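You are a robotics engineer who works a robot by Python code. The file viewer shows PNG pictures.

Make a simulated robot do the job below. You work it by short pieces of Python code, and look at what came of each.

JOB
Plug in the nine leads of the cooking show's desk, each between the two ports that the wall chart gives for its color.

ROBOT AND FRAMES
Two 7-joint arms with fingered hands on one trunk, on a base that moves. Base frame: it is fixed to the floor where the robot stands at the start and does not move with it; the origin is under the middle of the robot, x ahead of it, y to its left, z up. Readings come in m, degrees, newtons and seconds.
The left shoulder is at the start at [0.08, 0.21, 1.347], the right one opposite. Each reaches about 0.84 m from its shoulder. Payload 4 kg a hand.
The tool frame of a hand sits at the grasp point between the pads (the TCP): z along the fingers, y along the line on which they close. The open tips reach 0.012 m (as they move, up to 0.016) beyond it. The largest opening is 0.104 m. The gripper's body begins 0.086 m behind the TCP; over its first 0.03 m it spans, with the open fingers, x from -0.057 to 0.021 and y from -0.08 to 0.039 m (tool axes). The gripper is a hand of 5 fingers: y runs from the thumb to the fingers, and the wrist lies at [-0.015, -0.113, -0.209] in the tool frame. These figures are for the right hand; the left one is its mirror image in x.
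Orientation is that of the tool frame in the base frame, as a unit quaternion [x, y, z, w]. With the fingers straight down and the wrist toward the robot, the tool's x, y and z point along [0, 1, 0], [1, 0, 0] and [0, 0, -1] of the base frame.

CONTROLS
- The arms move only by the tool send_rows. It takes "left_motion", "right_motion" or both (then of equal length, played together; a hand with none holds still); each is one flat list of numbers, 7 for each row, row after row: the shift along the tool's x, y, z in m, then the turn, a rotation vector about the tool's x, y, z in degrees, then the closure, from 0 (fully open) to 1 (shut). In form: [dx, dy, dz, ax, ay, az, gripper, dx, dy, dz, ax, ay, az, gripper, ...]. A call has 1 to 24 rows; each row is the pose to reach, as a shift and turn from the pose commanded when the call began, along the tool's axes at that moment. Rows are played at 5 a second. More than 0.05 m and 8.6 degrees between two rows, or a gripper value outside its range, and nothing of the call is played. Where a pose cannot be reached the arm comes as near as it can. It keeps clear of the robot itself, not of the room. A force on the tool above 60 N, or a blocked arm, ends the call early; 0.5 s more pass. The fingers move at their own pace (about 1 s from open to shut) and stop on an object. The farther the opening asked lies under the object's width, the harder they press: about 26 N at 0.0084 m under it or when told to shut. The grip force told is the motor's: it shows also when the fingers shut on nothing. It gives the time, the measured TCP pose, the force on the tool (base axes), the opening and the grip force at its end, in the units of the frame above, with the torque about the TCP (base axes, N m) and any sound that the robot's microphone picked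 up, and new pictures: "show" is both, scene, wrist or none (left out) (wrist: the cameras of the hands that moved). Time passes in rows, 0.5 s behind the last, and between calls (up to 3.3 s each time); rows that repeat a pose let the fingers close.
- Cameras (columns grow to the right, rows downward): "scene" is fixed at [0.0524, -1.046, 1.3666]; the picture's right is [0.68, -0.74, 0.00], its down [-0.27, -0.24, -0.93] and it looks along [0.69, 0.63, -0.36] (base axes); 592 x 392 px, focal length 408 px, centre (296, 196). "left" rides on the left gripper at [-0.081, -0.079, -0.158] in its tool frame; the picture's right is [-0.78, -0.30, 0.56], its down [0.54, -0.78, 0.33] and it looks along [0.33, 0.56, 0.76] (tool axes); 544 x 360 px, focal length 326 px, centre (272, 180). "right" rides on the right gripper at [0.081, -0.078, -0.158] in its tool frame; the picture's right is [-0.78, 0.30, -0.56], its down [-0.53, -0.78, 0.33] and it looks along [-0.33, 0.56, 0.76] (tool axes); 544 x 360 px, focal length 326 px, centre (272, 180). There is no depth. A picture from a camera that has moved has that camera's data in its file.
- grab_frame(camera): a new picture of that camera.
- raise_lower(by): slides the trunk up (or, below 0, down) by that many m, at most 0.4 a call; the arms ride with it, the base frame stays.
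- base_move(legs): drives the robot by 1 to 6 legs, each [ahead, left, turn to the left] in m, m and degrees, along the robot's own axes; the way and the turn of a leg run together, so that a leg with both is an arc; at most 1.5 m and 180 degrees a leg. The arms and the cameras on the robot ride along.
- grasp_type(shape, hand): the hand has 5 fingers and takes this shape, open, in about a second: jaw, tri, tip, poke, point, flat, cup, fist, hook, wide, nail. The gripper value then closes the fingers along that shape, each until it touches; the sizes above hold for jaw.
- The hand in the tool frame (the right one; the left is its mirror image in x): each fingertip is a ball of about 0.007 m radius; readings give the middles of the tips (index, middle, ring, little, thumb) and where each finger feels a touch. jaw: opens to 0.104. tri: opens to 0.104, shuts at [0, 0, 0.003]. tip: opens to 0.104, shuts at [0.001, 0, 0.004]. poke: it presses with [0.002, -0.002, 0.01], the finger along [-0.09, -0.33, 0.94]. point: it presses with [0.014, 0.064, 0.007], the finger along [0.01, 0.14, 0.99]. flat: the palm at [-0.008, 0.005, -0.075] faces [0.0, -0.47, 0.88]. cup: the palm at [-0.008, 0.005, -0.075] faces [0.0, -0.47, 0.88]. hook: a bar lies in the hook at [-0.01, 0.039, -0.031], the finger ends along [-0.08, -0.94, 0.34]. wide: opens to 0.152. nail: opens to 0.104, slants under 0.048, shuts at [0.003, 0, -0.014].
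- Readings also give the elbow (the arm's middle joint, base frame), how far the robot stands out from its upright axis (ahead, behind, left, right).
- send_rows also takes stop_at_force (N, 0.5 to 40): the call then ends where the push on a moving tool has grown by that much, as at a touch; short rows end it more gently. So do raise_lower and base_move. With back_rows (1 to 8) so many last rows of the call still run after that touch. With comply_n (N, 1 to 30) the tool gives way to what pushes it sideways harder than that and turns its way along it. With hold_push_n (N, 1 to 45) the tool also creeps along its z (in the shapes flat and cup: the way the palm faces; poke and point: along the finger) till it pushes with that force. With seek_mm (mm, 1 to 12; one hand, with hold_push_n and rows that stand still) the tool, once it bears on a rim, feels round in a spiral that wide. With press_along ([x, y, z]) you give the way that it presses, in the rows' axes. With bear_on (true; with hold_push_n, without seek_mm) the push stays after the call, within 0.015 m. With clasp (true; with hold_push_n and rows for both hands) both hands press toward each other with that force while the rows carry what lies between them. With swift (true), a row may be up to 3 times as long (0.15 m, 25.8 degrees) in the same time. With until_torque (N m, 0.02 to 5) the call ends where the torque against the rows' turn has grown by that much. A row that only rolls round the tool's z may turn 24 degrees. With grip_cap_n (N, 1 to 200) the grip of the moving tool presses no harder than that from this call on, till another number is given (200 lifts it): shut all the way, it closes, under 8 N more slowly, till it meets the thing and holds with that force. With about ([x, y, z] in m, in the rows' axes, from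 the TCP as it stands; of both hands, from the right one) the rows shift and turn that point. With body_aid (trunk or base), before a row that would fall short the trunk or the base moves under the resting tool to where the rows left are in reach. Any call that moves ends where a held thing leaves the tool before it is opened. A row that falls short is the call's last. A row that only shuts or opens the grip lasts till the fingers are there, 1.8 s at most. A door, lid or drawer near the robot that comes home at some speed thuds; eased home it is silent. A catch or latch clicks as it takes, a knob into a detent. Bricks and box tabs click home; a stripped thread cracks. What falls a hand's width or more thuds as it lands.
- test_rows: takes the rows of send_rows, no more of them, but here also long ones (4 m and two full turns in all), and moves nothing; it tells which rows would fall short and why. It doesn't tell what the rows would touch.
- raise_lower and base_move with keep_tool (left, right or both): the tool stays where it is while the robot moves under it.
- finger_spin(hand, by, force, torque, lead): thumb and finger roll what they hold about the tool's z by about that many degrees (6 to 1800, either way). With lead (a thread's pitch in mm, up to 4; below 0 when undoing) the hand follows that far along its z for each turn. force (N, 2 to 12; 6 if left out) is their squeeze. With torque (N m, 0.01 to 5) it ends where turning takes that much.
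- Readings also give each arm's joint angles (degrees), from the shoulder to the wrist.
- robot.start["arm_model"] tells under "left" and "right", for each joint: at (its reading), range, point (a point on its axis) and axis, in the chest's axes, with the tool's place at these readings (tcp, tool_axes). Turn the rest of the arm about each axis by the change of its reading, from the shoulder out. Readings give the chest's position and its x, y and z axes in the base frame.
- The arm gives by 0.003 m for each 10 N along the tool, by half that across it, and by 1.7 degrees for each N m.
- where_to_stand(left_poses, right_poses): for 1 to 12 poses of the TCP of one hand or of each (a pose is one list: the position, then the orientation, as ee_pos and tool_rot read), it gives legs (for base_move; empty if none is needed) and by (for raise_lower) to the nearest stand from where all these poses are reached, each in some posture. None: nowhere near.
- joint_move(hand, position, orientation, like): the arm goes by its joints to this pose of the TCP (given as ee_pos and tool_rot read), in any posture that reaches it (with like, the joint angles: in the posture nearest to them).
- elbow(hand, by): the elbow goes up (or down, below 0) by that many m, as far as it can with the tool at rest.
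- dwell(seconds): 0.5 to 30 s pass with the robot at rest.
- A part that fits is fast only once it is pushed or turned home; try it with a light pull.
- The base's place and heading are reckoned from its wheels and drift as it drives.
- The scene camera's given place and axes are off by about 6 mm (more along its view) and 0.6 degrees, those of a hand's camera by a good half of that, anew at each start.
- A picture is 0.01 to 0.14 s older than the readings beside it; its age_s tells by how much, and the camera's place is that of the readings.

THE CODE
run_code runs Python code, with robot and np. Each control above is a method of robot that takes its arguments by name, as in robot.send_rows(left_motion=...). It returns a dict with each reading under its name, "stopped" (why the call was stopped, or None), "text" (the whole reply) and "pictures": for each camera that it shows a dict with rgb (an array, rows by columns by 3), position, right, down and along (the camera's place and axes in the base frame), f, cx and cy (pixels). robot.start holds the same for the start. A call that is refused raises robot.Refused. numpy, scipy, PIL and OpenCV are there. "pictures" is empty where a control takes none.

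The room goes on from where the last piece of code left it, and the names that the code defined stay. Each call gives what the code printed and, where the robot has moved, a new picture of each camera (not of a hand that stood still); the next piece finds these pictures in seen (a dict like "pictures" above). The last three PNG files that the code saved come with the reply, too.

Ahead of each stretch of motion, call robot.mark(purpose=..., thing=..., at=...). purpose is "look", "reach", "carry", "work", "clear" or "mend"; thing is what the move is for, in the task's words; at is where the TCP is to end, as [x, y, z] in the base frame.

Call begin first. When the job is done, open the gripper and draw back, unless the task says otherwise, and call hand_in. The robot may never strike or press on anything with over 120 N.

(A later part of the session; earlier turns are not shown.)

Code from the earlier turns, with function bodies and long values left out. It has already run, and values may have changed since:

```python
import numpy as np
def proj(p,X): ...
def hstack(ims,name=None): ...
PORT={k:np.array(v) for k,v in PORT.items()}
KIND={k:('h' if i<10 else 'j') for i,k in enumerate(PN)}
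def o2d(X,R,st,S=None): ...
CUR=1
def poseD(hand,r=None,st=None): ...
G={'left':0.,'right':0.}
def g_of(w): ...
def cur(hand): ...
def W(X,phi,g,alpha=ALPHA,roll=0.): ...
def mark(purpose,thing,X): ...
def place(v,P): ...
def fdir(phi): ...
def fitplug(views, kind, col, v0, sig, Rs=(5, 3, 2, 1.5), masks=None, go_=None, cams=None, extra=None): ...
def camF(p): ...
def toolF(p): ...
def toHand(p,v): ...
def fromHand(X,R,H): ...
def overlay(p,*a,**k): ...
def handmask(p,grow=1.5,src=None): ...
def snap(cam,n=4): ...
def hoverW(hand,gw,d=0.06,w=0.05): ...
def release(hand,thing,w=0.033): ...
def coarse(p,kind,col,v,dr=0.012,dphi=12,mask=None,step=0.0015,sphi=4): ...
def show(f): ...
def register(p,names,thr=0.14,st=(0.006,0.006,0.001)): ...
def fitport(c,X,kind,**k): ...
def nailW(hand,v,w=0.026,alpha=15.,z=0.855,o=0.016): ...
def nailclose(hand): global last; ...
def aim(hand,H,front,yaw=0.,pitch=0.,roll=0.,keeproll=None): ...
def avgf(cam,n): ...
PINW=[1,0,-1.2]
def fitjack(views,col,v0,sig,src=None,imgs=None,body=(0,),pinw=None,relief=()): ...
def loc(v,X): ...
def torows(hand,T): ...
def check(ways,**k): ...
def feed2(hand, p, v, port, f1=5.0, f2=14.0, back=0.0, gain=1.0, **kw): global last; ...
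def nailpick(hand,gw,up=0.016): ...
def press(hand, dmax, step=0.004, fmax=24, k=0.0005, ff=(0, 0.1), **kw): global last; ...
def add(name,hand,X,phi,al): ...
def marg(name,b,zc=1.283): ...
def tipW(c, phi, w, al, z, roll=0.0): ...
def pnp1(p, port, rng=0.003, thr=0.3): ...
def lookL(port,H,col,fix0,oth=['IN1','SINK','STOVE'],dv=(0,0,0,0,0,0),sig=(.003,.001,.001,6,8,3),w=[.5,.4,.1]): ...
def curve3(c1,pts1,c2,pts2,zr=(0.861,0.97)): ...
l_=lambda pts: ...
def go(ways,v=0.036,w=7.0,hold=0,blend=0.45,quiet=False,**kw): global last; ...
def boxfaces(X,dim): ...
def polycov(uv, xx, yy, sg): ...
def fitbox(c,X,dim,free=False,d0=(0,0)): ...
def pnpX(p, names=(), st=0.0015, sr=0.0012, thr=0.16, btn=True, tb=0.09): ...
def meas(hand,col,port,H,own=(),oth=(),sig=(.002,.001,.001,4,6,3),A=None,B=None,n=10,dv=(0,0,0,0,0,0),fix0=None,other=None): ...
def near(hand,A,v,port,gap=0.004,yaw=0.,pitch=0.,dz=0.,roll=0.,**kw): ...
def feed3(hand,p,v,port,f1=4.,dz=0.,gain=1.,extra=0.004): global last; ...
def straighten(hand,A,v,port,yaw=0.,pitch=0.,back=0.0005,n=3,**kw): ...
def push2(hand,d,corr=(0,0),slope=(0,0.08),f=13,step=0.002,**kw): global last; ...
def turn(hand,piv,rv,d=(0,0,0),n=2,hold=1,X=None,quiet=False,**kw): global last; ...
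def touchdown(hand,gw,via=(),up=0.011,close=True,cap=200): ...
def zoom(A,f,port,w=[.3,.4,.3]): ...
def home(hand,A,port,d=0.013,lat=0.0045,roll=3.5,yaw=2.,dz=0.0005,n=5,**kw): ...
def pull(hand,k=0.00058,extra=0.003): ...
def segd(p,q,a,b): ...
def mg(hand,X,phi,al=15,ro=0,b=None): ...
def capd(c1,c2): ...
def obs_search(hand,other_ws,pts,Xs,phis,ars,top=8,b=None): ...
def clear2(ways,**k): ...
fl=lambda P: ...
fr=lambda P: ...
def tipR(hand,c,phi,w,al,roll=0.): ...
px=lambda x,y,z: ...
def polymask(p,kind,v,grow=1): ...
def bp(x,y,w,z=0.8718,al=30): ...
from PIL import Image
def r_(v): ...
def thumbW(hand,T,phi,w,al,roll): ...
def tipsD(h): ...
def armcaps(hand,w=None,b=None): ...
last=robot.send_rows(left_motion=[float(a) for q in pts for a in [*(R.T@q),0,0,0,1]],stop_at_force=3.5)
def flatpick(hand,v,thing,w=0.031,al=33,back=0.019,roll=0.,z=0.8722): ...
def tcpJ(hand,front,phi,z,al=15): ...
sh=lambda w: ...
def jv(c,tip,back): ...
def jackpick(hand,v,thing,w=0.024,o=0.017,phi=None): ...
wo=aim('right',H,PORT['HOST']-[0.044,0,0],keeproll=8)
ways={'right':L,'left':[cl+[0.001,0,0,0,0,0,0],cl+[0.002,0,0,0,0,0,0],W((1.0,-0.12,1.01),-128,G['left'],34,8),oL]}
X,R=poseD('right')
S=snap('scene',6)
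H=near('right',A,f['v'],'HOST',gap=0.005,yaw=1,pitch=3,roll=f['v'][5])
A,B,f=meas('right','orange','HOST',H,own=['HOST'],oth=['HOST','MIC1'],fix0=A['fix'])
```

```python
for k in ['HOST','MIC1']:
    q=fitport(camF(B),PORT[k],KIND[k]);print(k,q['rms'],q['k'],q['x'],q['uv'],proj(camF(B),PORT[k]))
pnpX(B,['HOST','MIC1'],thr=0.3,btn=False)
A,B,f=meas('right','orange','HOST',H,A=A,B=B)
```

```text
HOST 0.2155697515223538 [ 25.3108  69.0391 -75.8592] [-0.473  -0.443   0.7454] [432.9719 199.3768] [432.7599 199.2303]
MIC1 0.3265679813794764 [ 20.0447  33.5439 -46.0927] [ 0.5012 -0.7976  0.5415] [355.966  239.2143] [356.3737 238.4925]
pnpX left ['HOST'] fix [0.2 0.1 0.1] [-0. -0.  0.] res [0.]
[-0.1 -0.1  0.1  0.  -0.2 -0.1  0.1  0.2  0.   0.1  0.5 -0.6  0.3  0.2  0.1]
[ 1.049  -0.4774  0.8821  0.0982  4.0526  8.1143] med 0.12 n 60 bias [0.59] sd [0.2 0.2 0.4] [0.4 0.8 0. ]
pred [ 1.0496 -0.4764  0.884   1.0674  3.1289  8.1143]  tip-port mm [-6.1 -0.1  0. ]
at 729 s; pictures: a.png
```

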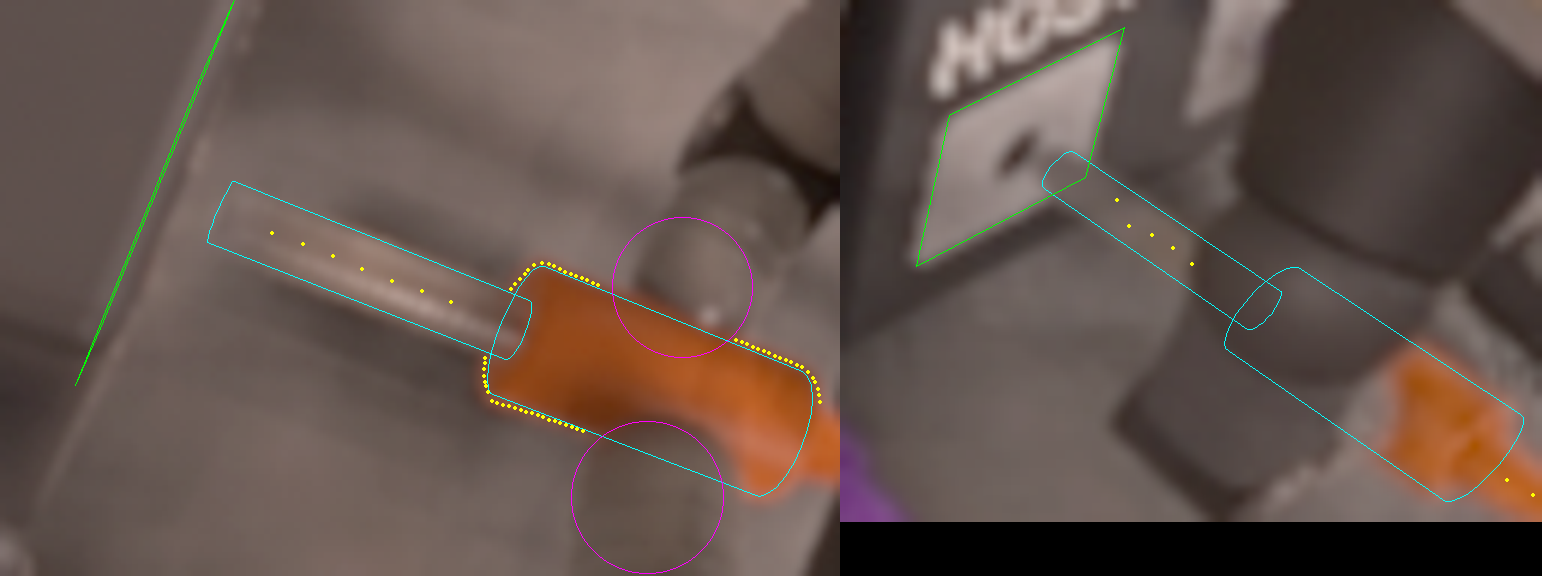

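```python
H=feed3('right',A,f['v'],'HOST',f1=4.,gain=0.8);tipsD('right')
fx=A['fix'];A=snap('right',10);B=snap('left',10);A['fix']=fx;pnpX(B,['HOST','MIC1'],thr=0.3,btn=False)
A,B,f=meas('right','orange','HOST',H,A=A,B=B)
```

```text
right [ 1.0486 -0.474   0.8681 -5.677  11.9779  6.8369] F [2.  2.1 1.1] M [ 0.   -0.01  0.02] open 0.0057 grip 19.7 q [ 37.  57. -76.  56.  23. -86. 121.]
  t 731.3 stopped in row 9 (right hand): the force on the tool changed by as much as was asked; the commanded pose now lies on the row's line, as far along as the tool got {'right_touch': [[0.0026, 0.005, -0.0131], None, None, None, [0.0013, -0.009, -0.0147]]}
  tip 0 [ 1.0485 -0.4843  0.8808] touch [ 1.0478 -0.4805  0.8808] [-0.8  3.7 -0. ]
  tip 4 [ 1.0461 -0.463   0.8862] touch [ 1.0475 -0.4667  0.8837] [ 1.4 -3.7 -2.5]
pnpX left ['HOST', 'MIC1'] fix [ 1.  -2.4 -0.2] [ 0.01 -0.01 -0.01] res [0.22 0.21]
[-0.1  0.  -0.1  0.4  0.3 -0.1 -0.2 -0.2 -0.1 -0.1  0. ]
[ 1.0618 -0.4777  0.8821 -0.5473  1.2886  8.0994] med 0.08 n 52 bias [0.48] sd [0.2 0.2 0.3] [0.5 0.8 0. ]
pred [ 1.0636 -0.478   0.8829  0.242   4.1323  8.0994]  tip-port mm [ 6.8 -0.7 -1.4]
at 731 s; pictures: scene, right, a.png
```

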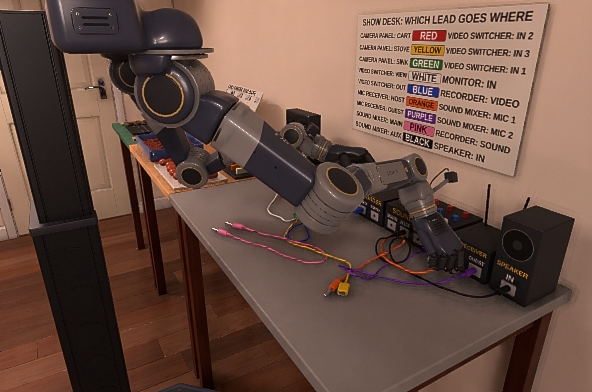

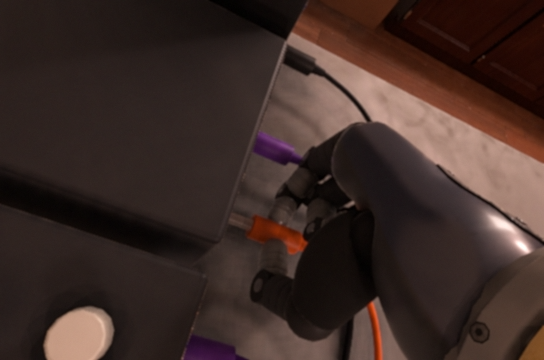

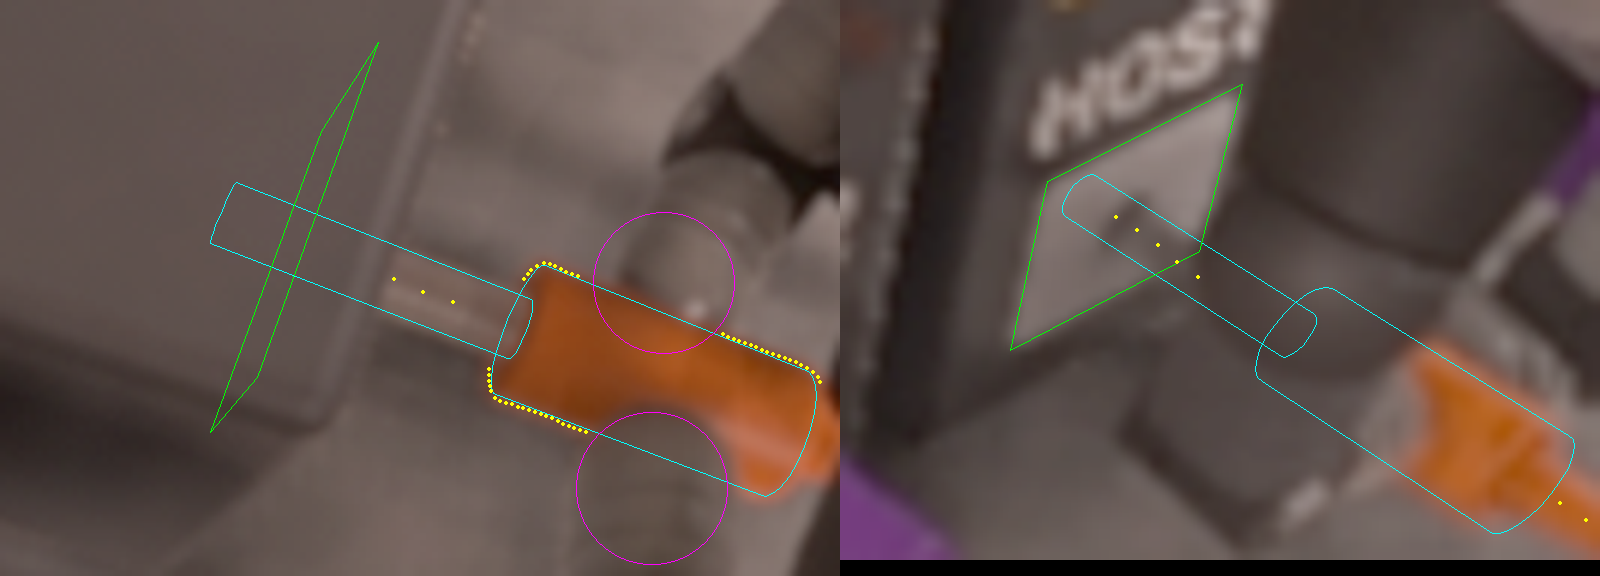

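```python
h=press('right',0.032,step=0.004,fmax=21);print(h)
fx=A['fix'];A=snap('right',10);B=snap('left',10);A['fix']=fx;pnpX(B,['MIC1'],thr=0.3,btn=False)
A,B,f=meas('right','orange','HOST',H,A=A,B=B,sig=(.004,.001,.001))
```

```text
s 4 corr [1.1 1. ] went [ 1.5 -0.6  1.1] F [-3.4 -0.   0.9] M [ 0.02 -0.06  0.  ] 0.0054 None None
  s 8 corr [-0.   0.8] went [ 4.7 -0.2  2.5] F [-4.2 -1.3  1.7] M [ 0.01 -0.03 -0.02] 0.0054 None None
  s 12 corr [-0.7  1.2] went [ 8.5 -1.6  1.5] F [-6.3  0.1  1. ] M [-0.02 -0.07 -0.04] 0.0053 None None
  s 16 corr [0.  0.9] went [11.5 -1.2  3.9] F [-9.8 -0.4  0. ] M [-0.02 -0.09 -0.03] 0.0053 None None
  s 20 corr [-0.2  0.4] went [14.8 -0.5  4. ] F [-10.2  -0.1  -1.2] M [-0.   -0.14 -0.03] 0.0053 None None
  s 24 corr [-0.  -0.2] went [18.7 -1.4  2.8] F [-8.9 -0.1 -0.8] M [ 0.01 -0.11 -0.03] 0.0055 None None
  s 28 corr [-0.1  0. ] went [21.6 -1.9  2.8] F [-12.3   0.5  -1.1] M [-0.03 -0.19  0.02] 0.0053 snap None
snap
pnpX left ['MIC1'] fix [ 0.6 -1.3  1.6] [-0.02 -0.01 -0.  ] res [0.03]
[ 0.4 -0.4 -0.3  0.3  0.3 -0.4 -0.1 -0.1 -0.1]
[ 1.0836 -0.4774  0.8848 -1.0547 -1.7979  8.215 ] med 0.1 n 28 bias [-0.13] sd [0.5 0.3 0.5] [0.7 1.2 0. ]
pred [ 1.0863 -0.4774  0.8852 -0.2118  3.7063  8.215 ]  tip-port mm [28.5 -0.7 -0.3]
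at 735 s; pictures: scene, right, a.png
```

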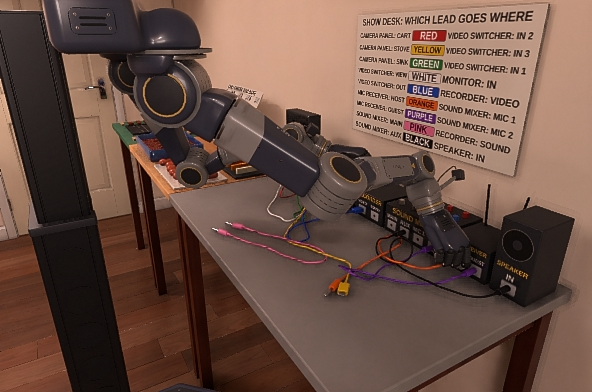

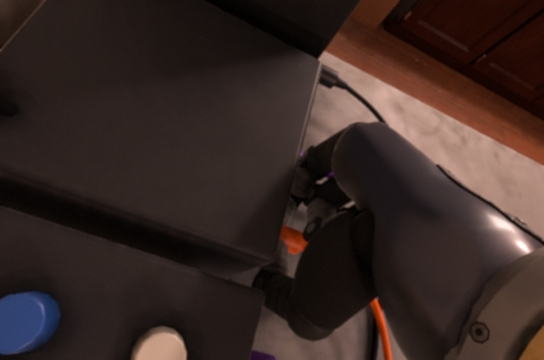

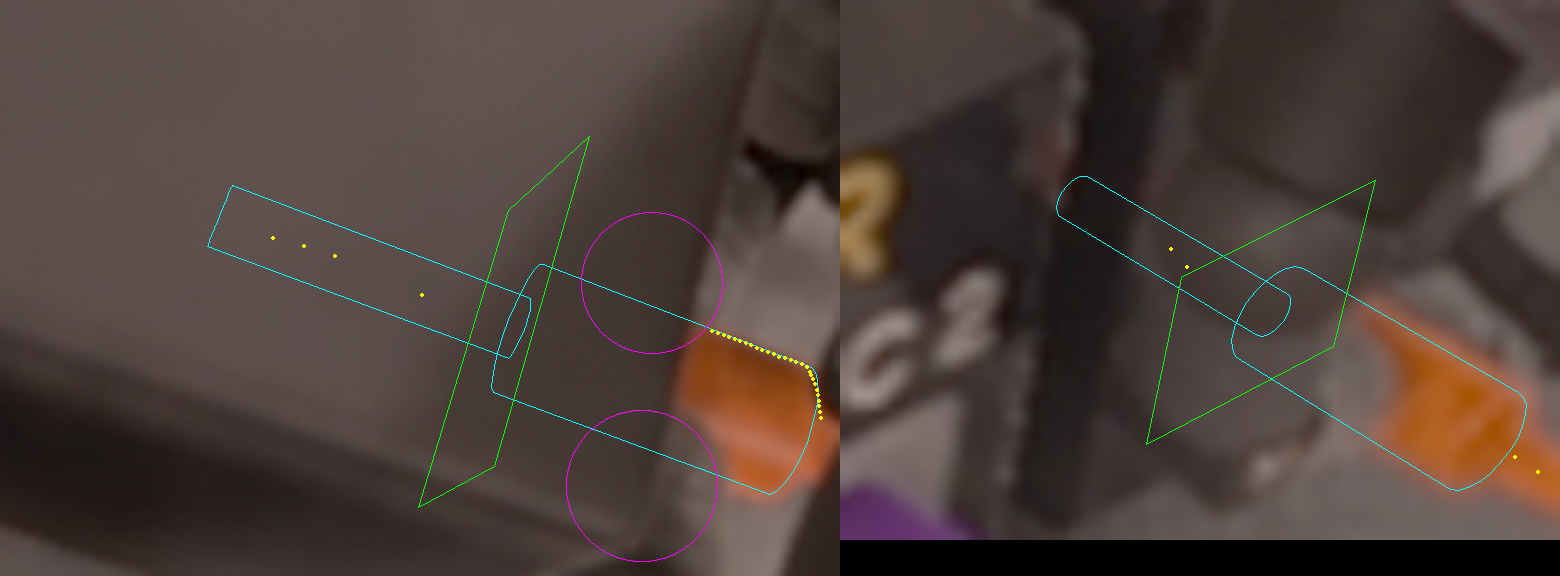

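```python
ok=pull('right');print(ok)
if ok: release('right','orange plug',0.022)
S=snap('scene',8);cS=camF(S);M0=np.zeros(S['rgb'].shape[:2],bool)
Image.fromarray(S['rgb']).crop((200,205,380,315)).resize((1440,880),Image.LANCZOS).save('a.png')
vP1=np.array([0.733,-0.028,0.8675,112,0,0]);gP=nailW('right',vP1,w=0.024,o=0.017);hP=hoverW('right',gP,0.06,0.024)
wM=nailW('right',np.array([1.05,-0.266,0,0,0,0]),z=0.869);wM[5]=8
obs_search('left',[wM,hP],[PORT['MAIN']+[-0.03,0,0],PORT['MAIN'],PORT['SOUND']],[(n,l,z) for n in (0.99,1.02,1.04) for l in (-0.06,-0.03,0.0,0.04) for z in (0.99,1.02)],(-90,-100,-118),[(38,20),(45,0),(30,20),(45,30)])
```

```text
pull from -12.3 to [ 4.5 -0.2 -3.2] moved mm -2.6 None
True
(0.394, (1.04, -0.06, 0.99), -100, 45, 0, 39, 0.001, 0.032, [416.0, 213.0], [0.2, -0.69, -0.7])
(0.4, (1.04, -0.06, 0.99), -118, 38, 20, 41, 0.001, 0.045, [397.0, 206.0], [0.29, -0.74, -0.61])
(0.407, (1.04, -0.06, 0.99), -118, 45, 30, 40, 0.003, 0.047, [385.0, 241.0], [0.3, -0.79, -0.53])
(0.409, (1.04, -0.03, 0.99), -90, 45, 0, 42, 0.001, 0.03, [461.0, 234.0], [0.22, -0.7, -0.68])
(0.41, (1.04, -0.03, 0.99), -100, 45, 30, 55, 0.0, 0.044, [460.0, 258.0], [0.37, -0.76, -0.53])
(0.411, (1.04, -0.03, 0.99), -118, 30, 20, 40, 0.0, 0.049, [433.0, 176.0], [0.31, -0.74, -0.6])
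(0.415, (1.04, -0.03, 0.99), -100, 45, 0, 36, 0.002, 0.041, [434.0, 204.0], [0.19, -0.72, -0.66])
(0.42, (1.02, -0.03, 0.99), -100, 45, 0, 35, 0.001, 0.041, [422.0, 191.0], [0.24, -0.72, -0.66])
at 738 s; pictures: scene, right, a.png
```

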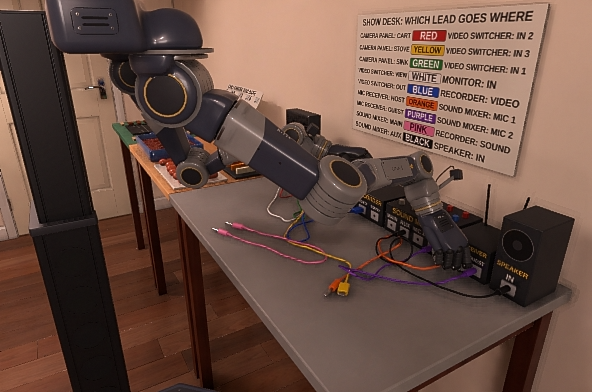

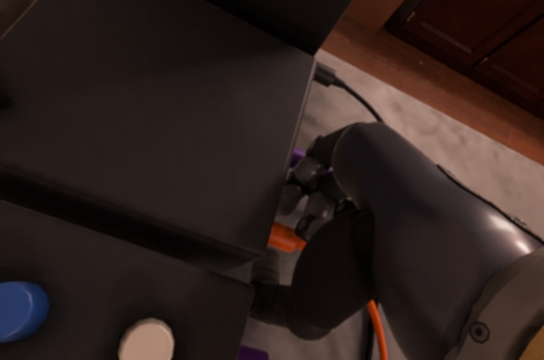

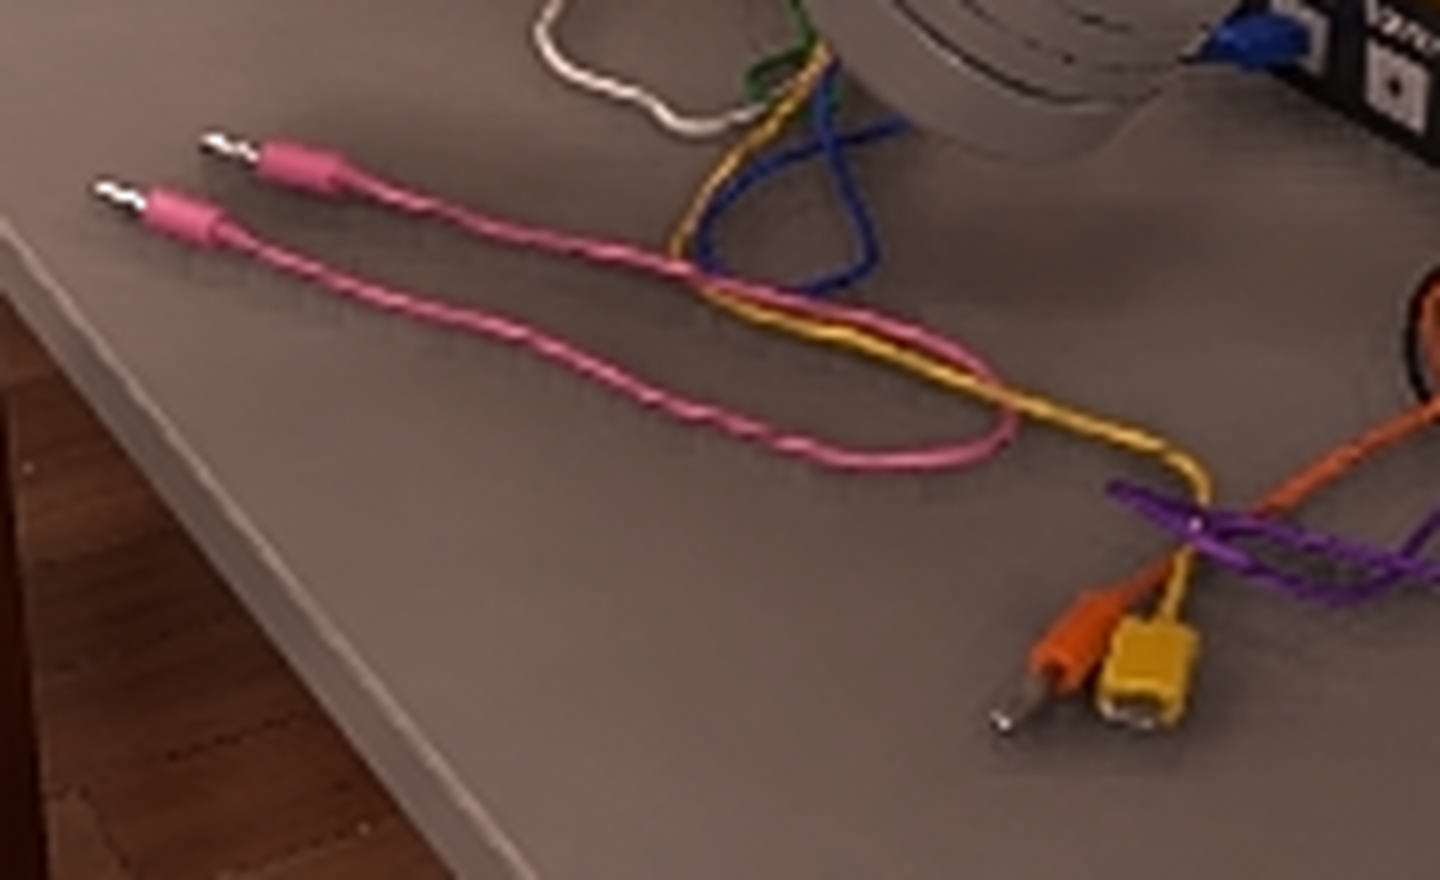

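```python
p1=jv(cS,(200+203/8,205+140/8),(200+345/8,205+176/8));p2=jv(cS,(200+97/8,205+186/8),(200+228/8,205+232/8));print(p1,p2)
vP1=p1;gP=nailW('right',vP1,w=0.024,o=0.017);hP=hoverW('right',gP,0.06,0.024);g0=g_of(0.024)
cl=cur('left')
for oL in [W((1.02,-0.02,1.0),-104,G['left'],38,20),W((1.02,0.02,1.0),-104,G['left'],38,20),W((1.03,0.0,1.0),-118,G['left'],36,15)]:
    ways={'right':[W((1.05,-0.475,0.95),-3,g0,13,5),W((0.97,-0.43,1.02),25,g0,15,0),W((0.80,-0.22,1.0),85,g0,15,0),hP],'left':[W((1.02,-0.12,1.01),-103,G['left'],37,20),oL,oL+[0,0.001,0,0,0,0,0]]}
    clear2(ways);print(np.round(armcaps('left',oL)[0][1],3),capd(armcaps('left',oL),armcaps('right',gP)),capd(armcaps('left',oL),armcaps('right',wM)))
check(ways);print(o2d(np.array(last['left_elbow']),None,CUR)[0])
```

```text
[  0.7279  -0.0142   0.8675 121.3857   0.       0.    ] [  0.6799  -0.0324   0.8675 115.1247   0.       0.    ]
arm-arm clearance cm [6, 8, 9, 10, 11, 13, 14, 16, 15, 14, 14, 14, 14, 15, 16, 17, 17, 15, 12, 9, 7, 5, 5]
[0.625 0.096 0.999] 0.04398147707559902 0.08911194491407831
arm-arm clearance cm [6, 8, 9, 10, 12, 14, 16, 17, 17, 16, 16, 16, 16, 17, 18, 19, 18, 15, 12, 10, 8, 6, 5]
[0.632 0.107 1.002] 0.05291907275858365 0.1258939241716474
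arm-arm clearance cm [6, 8, 9, 10, 11, 13, 15, 17, 16, 15, 15, 15, 16, 17, 18, 19, 17, 14, 12, 10, 8, 7, 7]
[0.683 0.129 1.027] 0.07237201098066537 0.11007337858904526
23 rows: ['every row is in reach']
[0.6646 0.1047 1.0118]
at 738 s; pictures: scene
```

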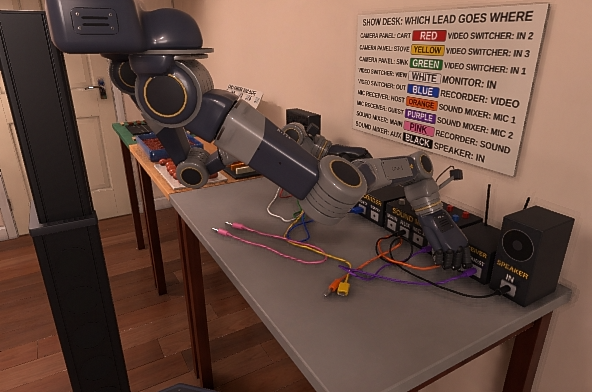

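```python
mark('reach','pink plug',gP);go(ways)
A=snap('right',8);B=snap('left',8)
print(o2d(np.array(last['left_elbow']),None,CUR)[0],capd(armcaps('left'),armcaps('right')),capd(armcaps('left'),armcaps('right',gP)))
v1=coarse(A,'j','pink',vP1,dr=0.014,dphi=12)
f=fitjack([A],'pink',v1,(.003,.003,.0004,5,1.5,.01),body=(0,));show(f);print(f['cres'])
overlay(A,[('j',f['v'])],half=(100,75),s=5,pts=np.concatenate([f['pts'][0],f['cpts'][0]])).save('a.png')
Image.fromarray(B['rgb']).crop((272,60,544,360)).resize((952,1050),Image.LANCZOS).save('b.png')
```

```text
right [  0.7106  -0.0265   0.9121 120.867   15.0559   0.0585] F [-0.2 -0.8  0.2] M [0.03 0.02 0.01] open 0.023 grip 0.1 q [  29.   43. -116.  119.    7.  -70.   77.]
left [   1.0302   -0.0011    0.9998 -117.7468   36.19     14.9329] F [ 0.4 -0.2 -0.5] M [-0.01 -0.02  0.01] open 0.03 grip 0.1 q [ 28.  37. -26.  72.  70. -73. -23.]
  t 744.2  
[0.6733 0.1873 1.0295] 0.10158855702006792 0.12031643730697156
[  0.7281  -0.0152   0.8675 122.6084  -0.0108   0.    ] med 0.12 n 93 bias [0.95] sd [0.2 0.2 0.4] [0.7 1.4 0. ]
[ 0.2  0.1 -0.1 -0.1 -0.1  0.1]
at 744 s; pictures: scene, right, left, a.png, b.png
```

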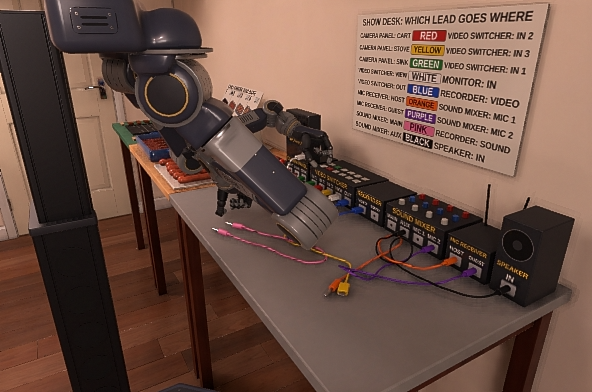

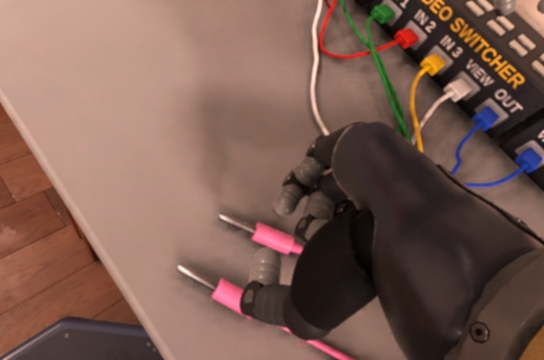

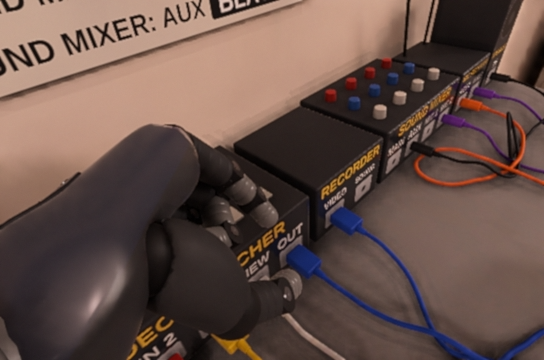

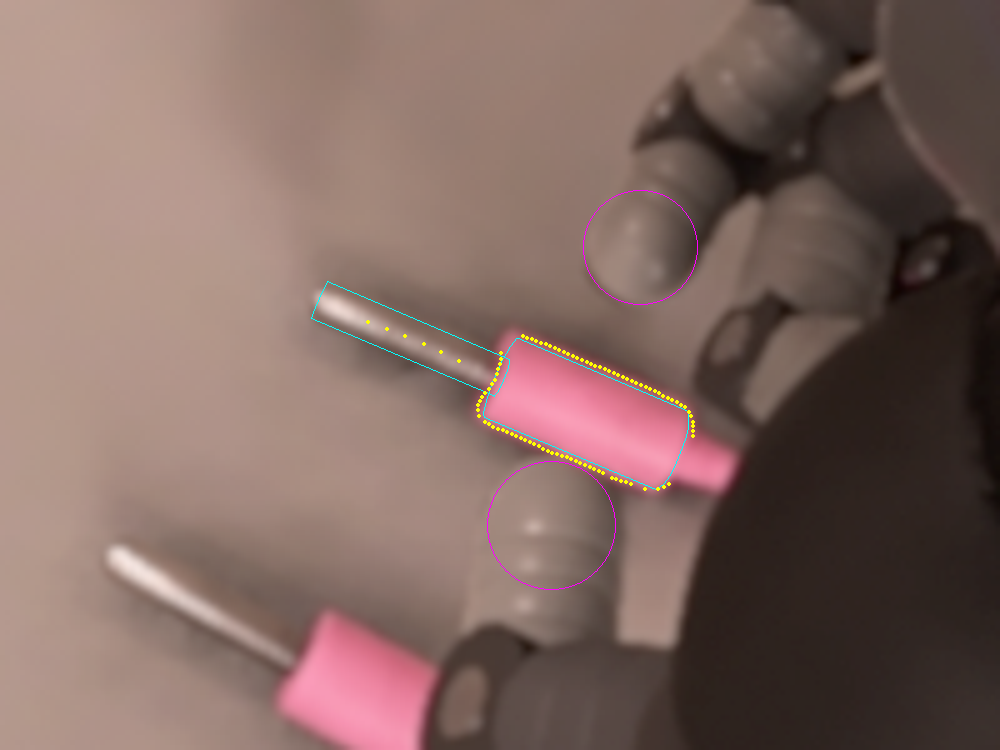

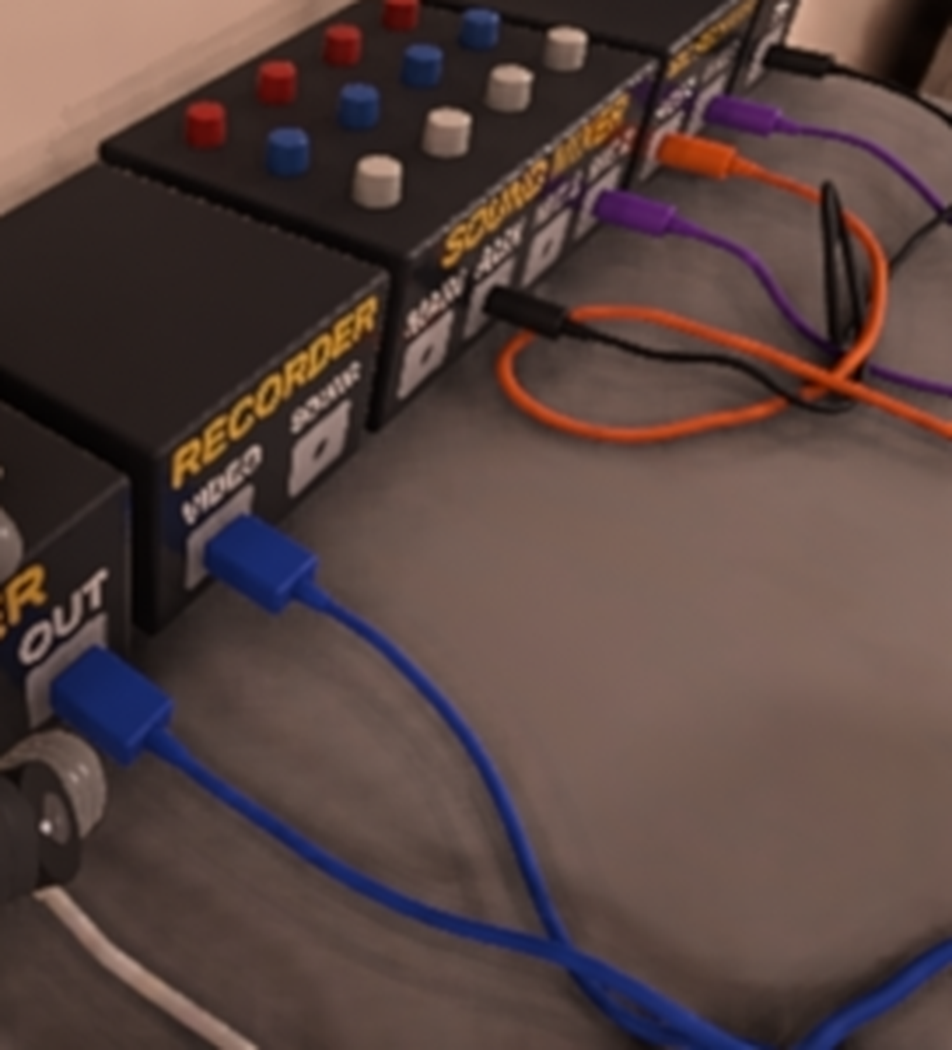

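```python
vP1=f['v'].copy();v=vP1.copy();v[:3]+=0.0025*fdir(vP1[3]-90)
if jackpick('right',v,'pink plug',w=0.024,o=0.0175):
    nailclose('right');tipsD('right')
A=snap('right',8)
f=fitjack([A],'pink',vP1+[*(0.002*fdir(vP1[3]-90)),0,0,0],(.002,.002,.001,3,4,.01),body=(0,));show(f);H=toHand(A,f['v']);print(H[0])
overlay(A,[('j',f['v'])],half=(100,75),s=5,pts=np.concatenate([f['pts'][0],f['cpts'][0]])).save('a.png')
wo=aim('right',H,PORT['MAIN']-[0.044,0,0],keeproll=8);print(wo,mg('right',wo[:3],wo[3],wo[4],wo[5]))
L=[W((0.745,-0.035,0.92),120,1,15,0),W((0.83,-0.12,0.99),85,1,15,0),W((0.93,-0.23,0.97),35,1,15,3),W((1.0,-0.265,0.91),5,1,15,7),wo]
ways={'right':L};clear2(ways,w=8);check(ways,w=8)
```

```text
4 rows: ['every row is in reach']
right [  0.7388  -0.027    0.8543 122.5854  14.8309  -0.0557] F [ 0.1 -0.2  0.3] M [ 0.02 -0.02  0.02] open 0.0234 grip 0.1 q [  33.   43. -120.  108.    6.  -55.   74.]
  t 747.5 stopped in row 7 (right hand): the force on the tool changed by as much as was asked; the commanded pose now lies on the row's line, as far along as the tool got {'right_touch': [None, None, None, None, [-0.0016, -0.0225, -0.0065]]}
  tip 0 [ 0.7562 -0.0185  0.8679] touch None None
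  tip 4 [ 0.7229 -0.0388  0.869 ] touch [ 0.7216 -0.0418  0.8602] [-1.3 -3.  -8.9]
right [  0.7404  -0.0285   0.8529 122.5736  14.9001  -0.1458] F [0.2 0.6 3. ] M [-0.02 -0.03 -0.05] open 0.0087 grip 6.1 q [  33.   43. -121.  108.    6.  -55.   74.]
  t 749.9  {'left_mean force': [0.11, 0.09, -0.12], 'right_mean force': [-0.64, -0.58, 3.1], 'right_touch': [[0.0032, 0.0068, -0.013], None, None, None, [0.0026, -0.008, -0.0141]]}
  tips [0.0045, 0.0099, -0.0141] [0.0028, -0.0143, -0.015]
  tip 0 [ 0.7483 -0.0226  0.8677] touch [ 0.7462 -0.025   0.8663] [-2.1 -2.5 -1.4]
  tip 4 [ 0.7289 -0.0372  0.8681] touch [ 0.7342 -0.0337  0.8672] [ 5.3  3.4 -0.9]
[  0.7284  -0.0153   0.8671 122.0946  -0.9757   0.    ] med 0.18 n 71 bias [0.76] sd [0.5 0.2 0.9] [1.1 2.1 0. ]
[ 0.0199 -0.0017 -0.0109]
[ 1.0249 -0.2652  0.8682  0.5875 16.0104  8.      1.    ] 26
arm-arm clearance cm [12, 12, 12, 12, 14, 15, 16, 15, 15, 15, 16, 16, 17, 16, 15, 15, 15, 13, 12, 11]
20 rows: ['every row is in reach']
at 750 s; pictures: scene, right, a.png
```

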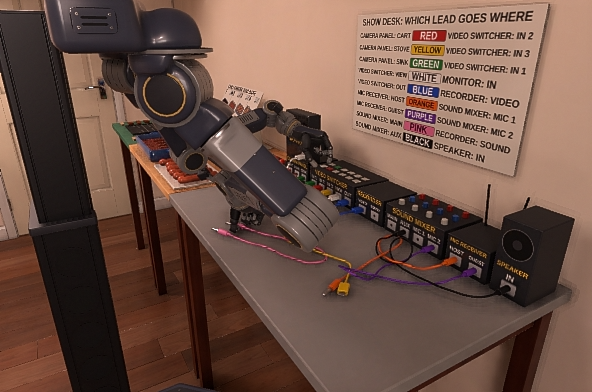

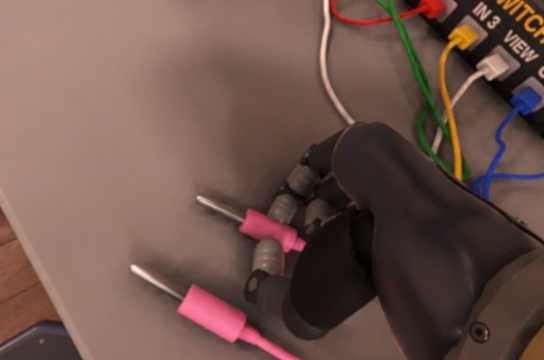

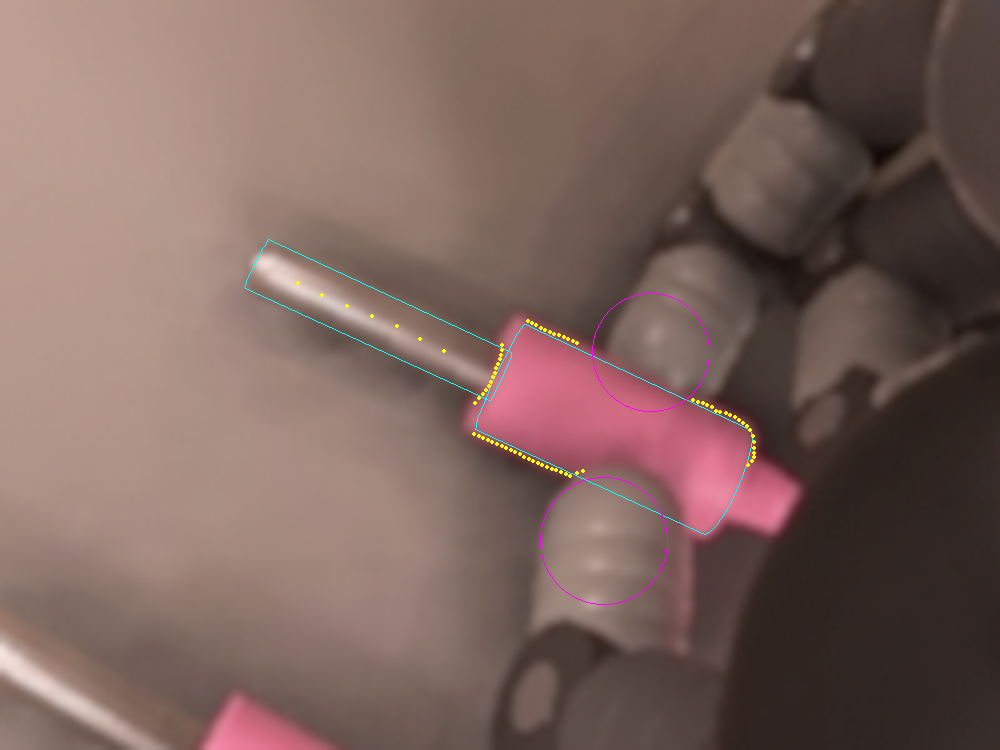

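```python
wo=aim('right',H,PORT['MAIN']-[0.043,0,0.001]-[0.001,-0.0017,0],pitch=-2,keeproll=8)
L=[W((0.745,-0.035,0.92),120,1,15,0),W((0.85,-0.115,1.0),80,1,15,0),W((0.955,-0.215,0.98),30,1,15,3),W((1.005,-0.26,0.91),4,1,14,7),wo]
ways={'right':L};clear2(ways,w=8)
if check(ways,w=8):
    mark('carry','pink plug to SOUND MIXER: MAIN',wo);go(ways,w=8,hold=2,grip_cap_n=200);tipsD('right')
A=snap('right',10);B=snap('left',10)
pnpX(A,['MAIN','MIC1','SOUND'],thr=0.25,btn=False);pnpX(B,['MAIN','SOUND','MIC1'],thr=0.25,btn=False)
A,B,f=meas('right','pink','MAIN',H,A=A,B=B,sig=(.003,.002,.002))
```

```text
arm-arm clearance cm [12, 12, 12, 12, 13, 15, 14, 14, 13, 13, 13, 13, 14, 14, 14, 14, 14, 13, 11, 11]
20 rows: ['every row is in reach']
right [ 1.0238 -0.261   0.8668  0.5342 13.9261  8.0635] F [ 0.9  0.4 -0.6] M [ 0.05  0.02 -0.02] open 0.0062 grip 26.7 q [ 11.  46. -59.  63.   7. -99. 131.]
  t 755.2  {'left_mean force': [-0.01, -0.03, -0.15], 'right_mean force': [-0.03, -0.02, -0.5], 'right_touch': [[0.0035, 0.0047, -0.0129], None, None, None, [0.0021, -0.0077, -0.0149]]}
  tip 0 [ 1.0244 -0.2716  0.8795] touch [ 1.0242 -0.2675  0.8794] [-0.2  4.1 -0.1]
  tip 4 [ 1.022  -0.2503  0.8844] touch [ 1.0222 -0.2555  0.8827] [ 0.2 -5.2 -1.7]
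pnpX right ['MAIN', 'MIC1', 'SOUND'] fix [ 1.1 -1.1 -2.3] [ 0.04 -0.   -0.01] res [0.46 0.22 0.09]
pnpX left ['MAIN', 'SOUND', 'MIC1'] fix [ 0.6 -0.7 -0.6] [ 0.02 -0.    0.01] res [0.1  0.05 0.18]
[-0.1  0.3 -0.5 -0.3  0.1  0.1  0.3  0.1 -0.5 -0.2  0.6  0.1 -0.1  0.1]
[ 1.0417 -0.2613  0.8809  3.3373 -0.5333  8.288 ] med 0.28 n 67 bias [0.64] sd [0.2 0.2 0.4] [0.4 0.8 0. ]
pred [ 1.0426 -0.2628  0.8803  0.181  -2.0572  8.288 ]  tip-port mm [-13.3   6.   -3.6]
at 755 s; pictures: scene, right, a.png
```

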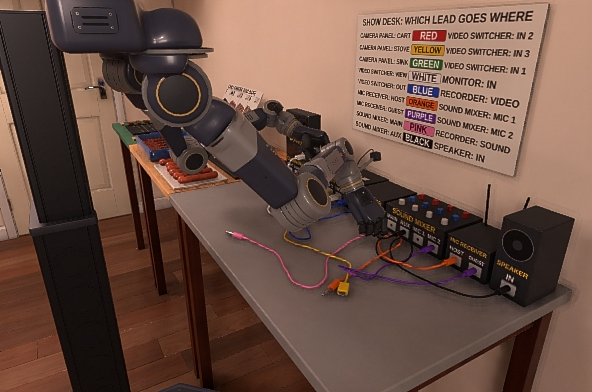

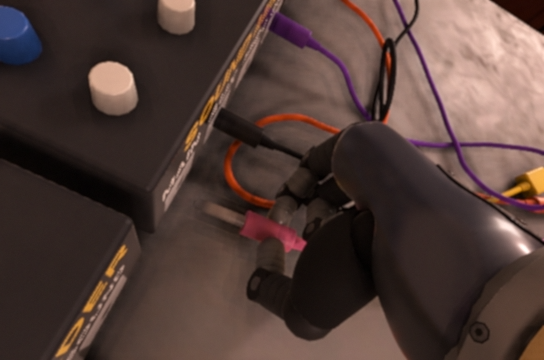

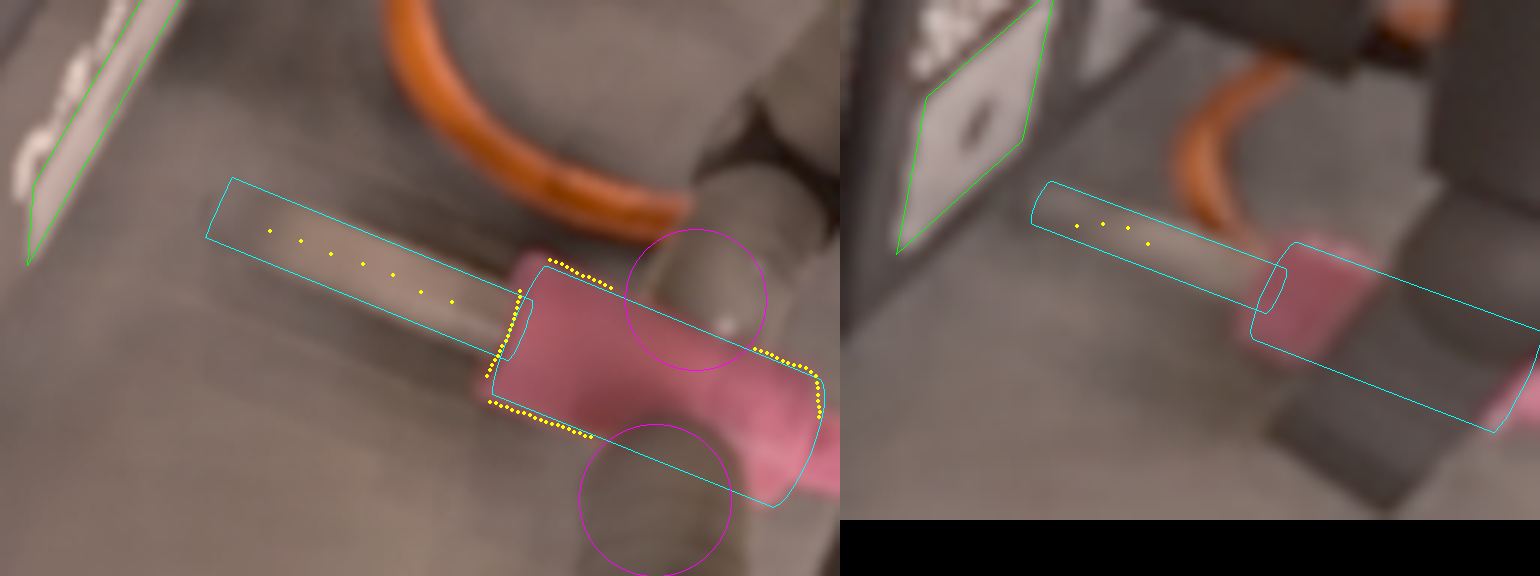

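```python
mark('work','pink plug into SOUND MIXER: MAIN',wo+[0.044,0,0,0,0,0,0])
H=near('right',A,f['v'],'MAIN',gap=0.005,yaw=0.5,pitch=0,roll=f['v'][5])
fx=A['fix'];A=snap('right',10);B=snap('left',10);A['fix']=fx
pnpX(B,['MAIN','SOUND','MIC1'],thr=0.28,btn=False)
A,B,f=meas('right','pink','MAIN',H,A=A,B=B)
```

```text
right [ 1.0322 -0.2651  0.8687 -2.245  14.3421  8.2788] F [-0.7 -0.2  0.1] M [ 0.03  0.01 -0.03] open 0.0062 grip 25.9 q [ 10.  48. -59.  60.   9. -99. 133.]
  t 756.3  {'right_touch': [[0.0032, 0.005, -0.0132], None, None, None, [0.002, -0.0083, -0.0143]]}
pnpX left ['MAIN', 'SOUND', 'MIC1'] fix [ 0.7 -0.9 -0.8] [ 0.02 -0.    0.02] res [0.03 0.13 0.12]
[-0.4 -0.2 -0.  -0.1 -0.   0.3 -0.1 -0.1  0.4  0.1  0.1  0.1]
[ 1.0501 -0.2669  0.8812 -0.7848 -4.1172  8.5566] med 0.23 n 62 bias [0.62] sd [0.2 0.2 0.3] [0.4 0.8 0. ]
pred [ 1.0498 -0.2662  0.8836  0.6973 -0.1726  8.5566]  tip-port mm [-5.  -1.7 -5.2]
at 756 s; pictures: scene, right, a.png
```

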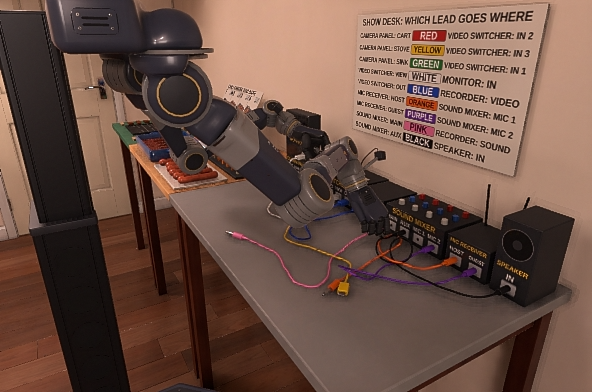

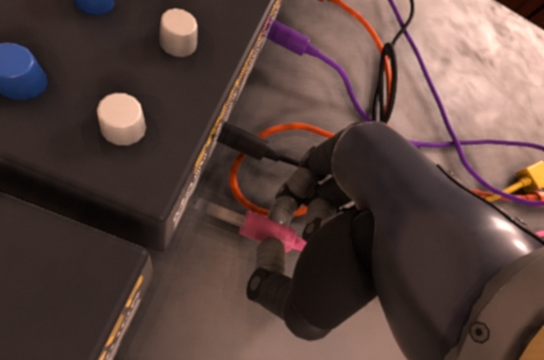

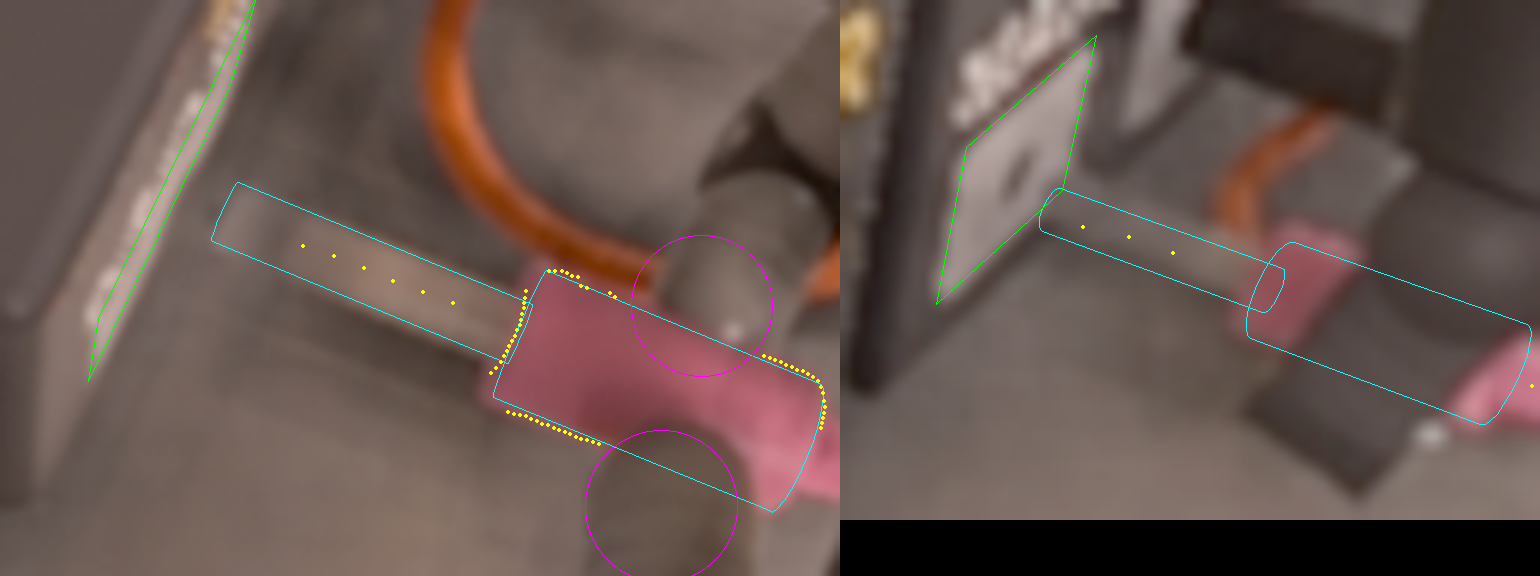

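```python
print(PINW)
v=fromHand(*toolF(A),H)
g=fitplug([A,B],'j','pink',v,(.002,.002,.002,6,6,.01),Rs=(4,2.5,1.5),masks=[handmask(A,1.5,A),handmask(B,0.3,A)]);show(g);print(np.round((place(g['v'],np.array([.03,0,0]))-PORT['MAIN'])*1e3,1))
cen=place(g['v'],np.array([0.008,0,0]));uv=proj(camF(B),cen).astype(int)
c=B['rgb'][uv[1]-22:uv[1]+22,uv[0]-34:uv[0]+34].astype(float);c=np.clip((c-c.min())/(np.percentile(c,92)-c.min()),0,1)
im=Image.fromarray((c*255).astype(np.uint8)).resize((68*11,44*11),Image.BICUBIC)
hstack([im,overlay(B,[('j',g['v'])],center=cen,half=(34,22),s=11,pts=g['pts'][1],ports=['MAIN'],gamma=0.55)],'a.png')
```

```text
[1, 0, -1.2]
[ 1.0503 -0.266   0.8833  1.2234 -1.706   8.5566] med 0.26 n 94 bias [0.31 0.48] sd [0.2 0.2 0.6] [1.2 2.5 0. ]
[-4.7  0.3 -1.8]
at 756 s; pictures: a.png
```

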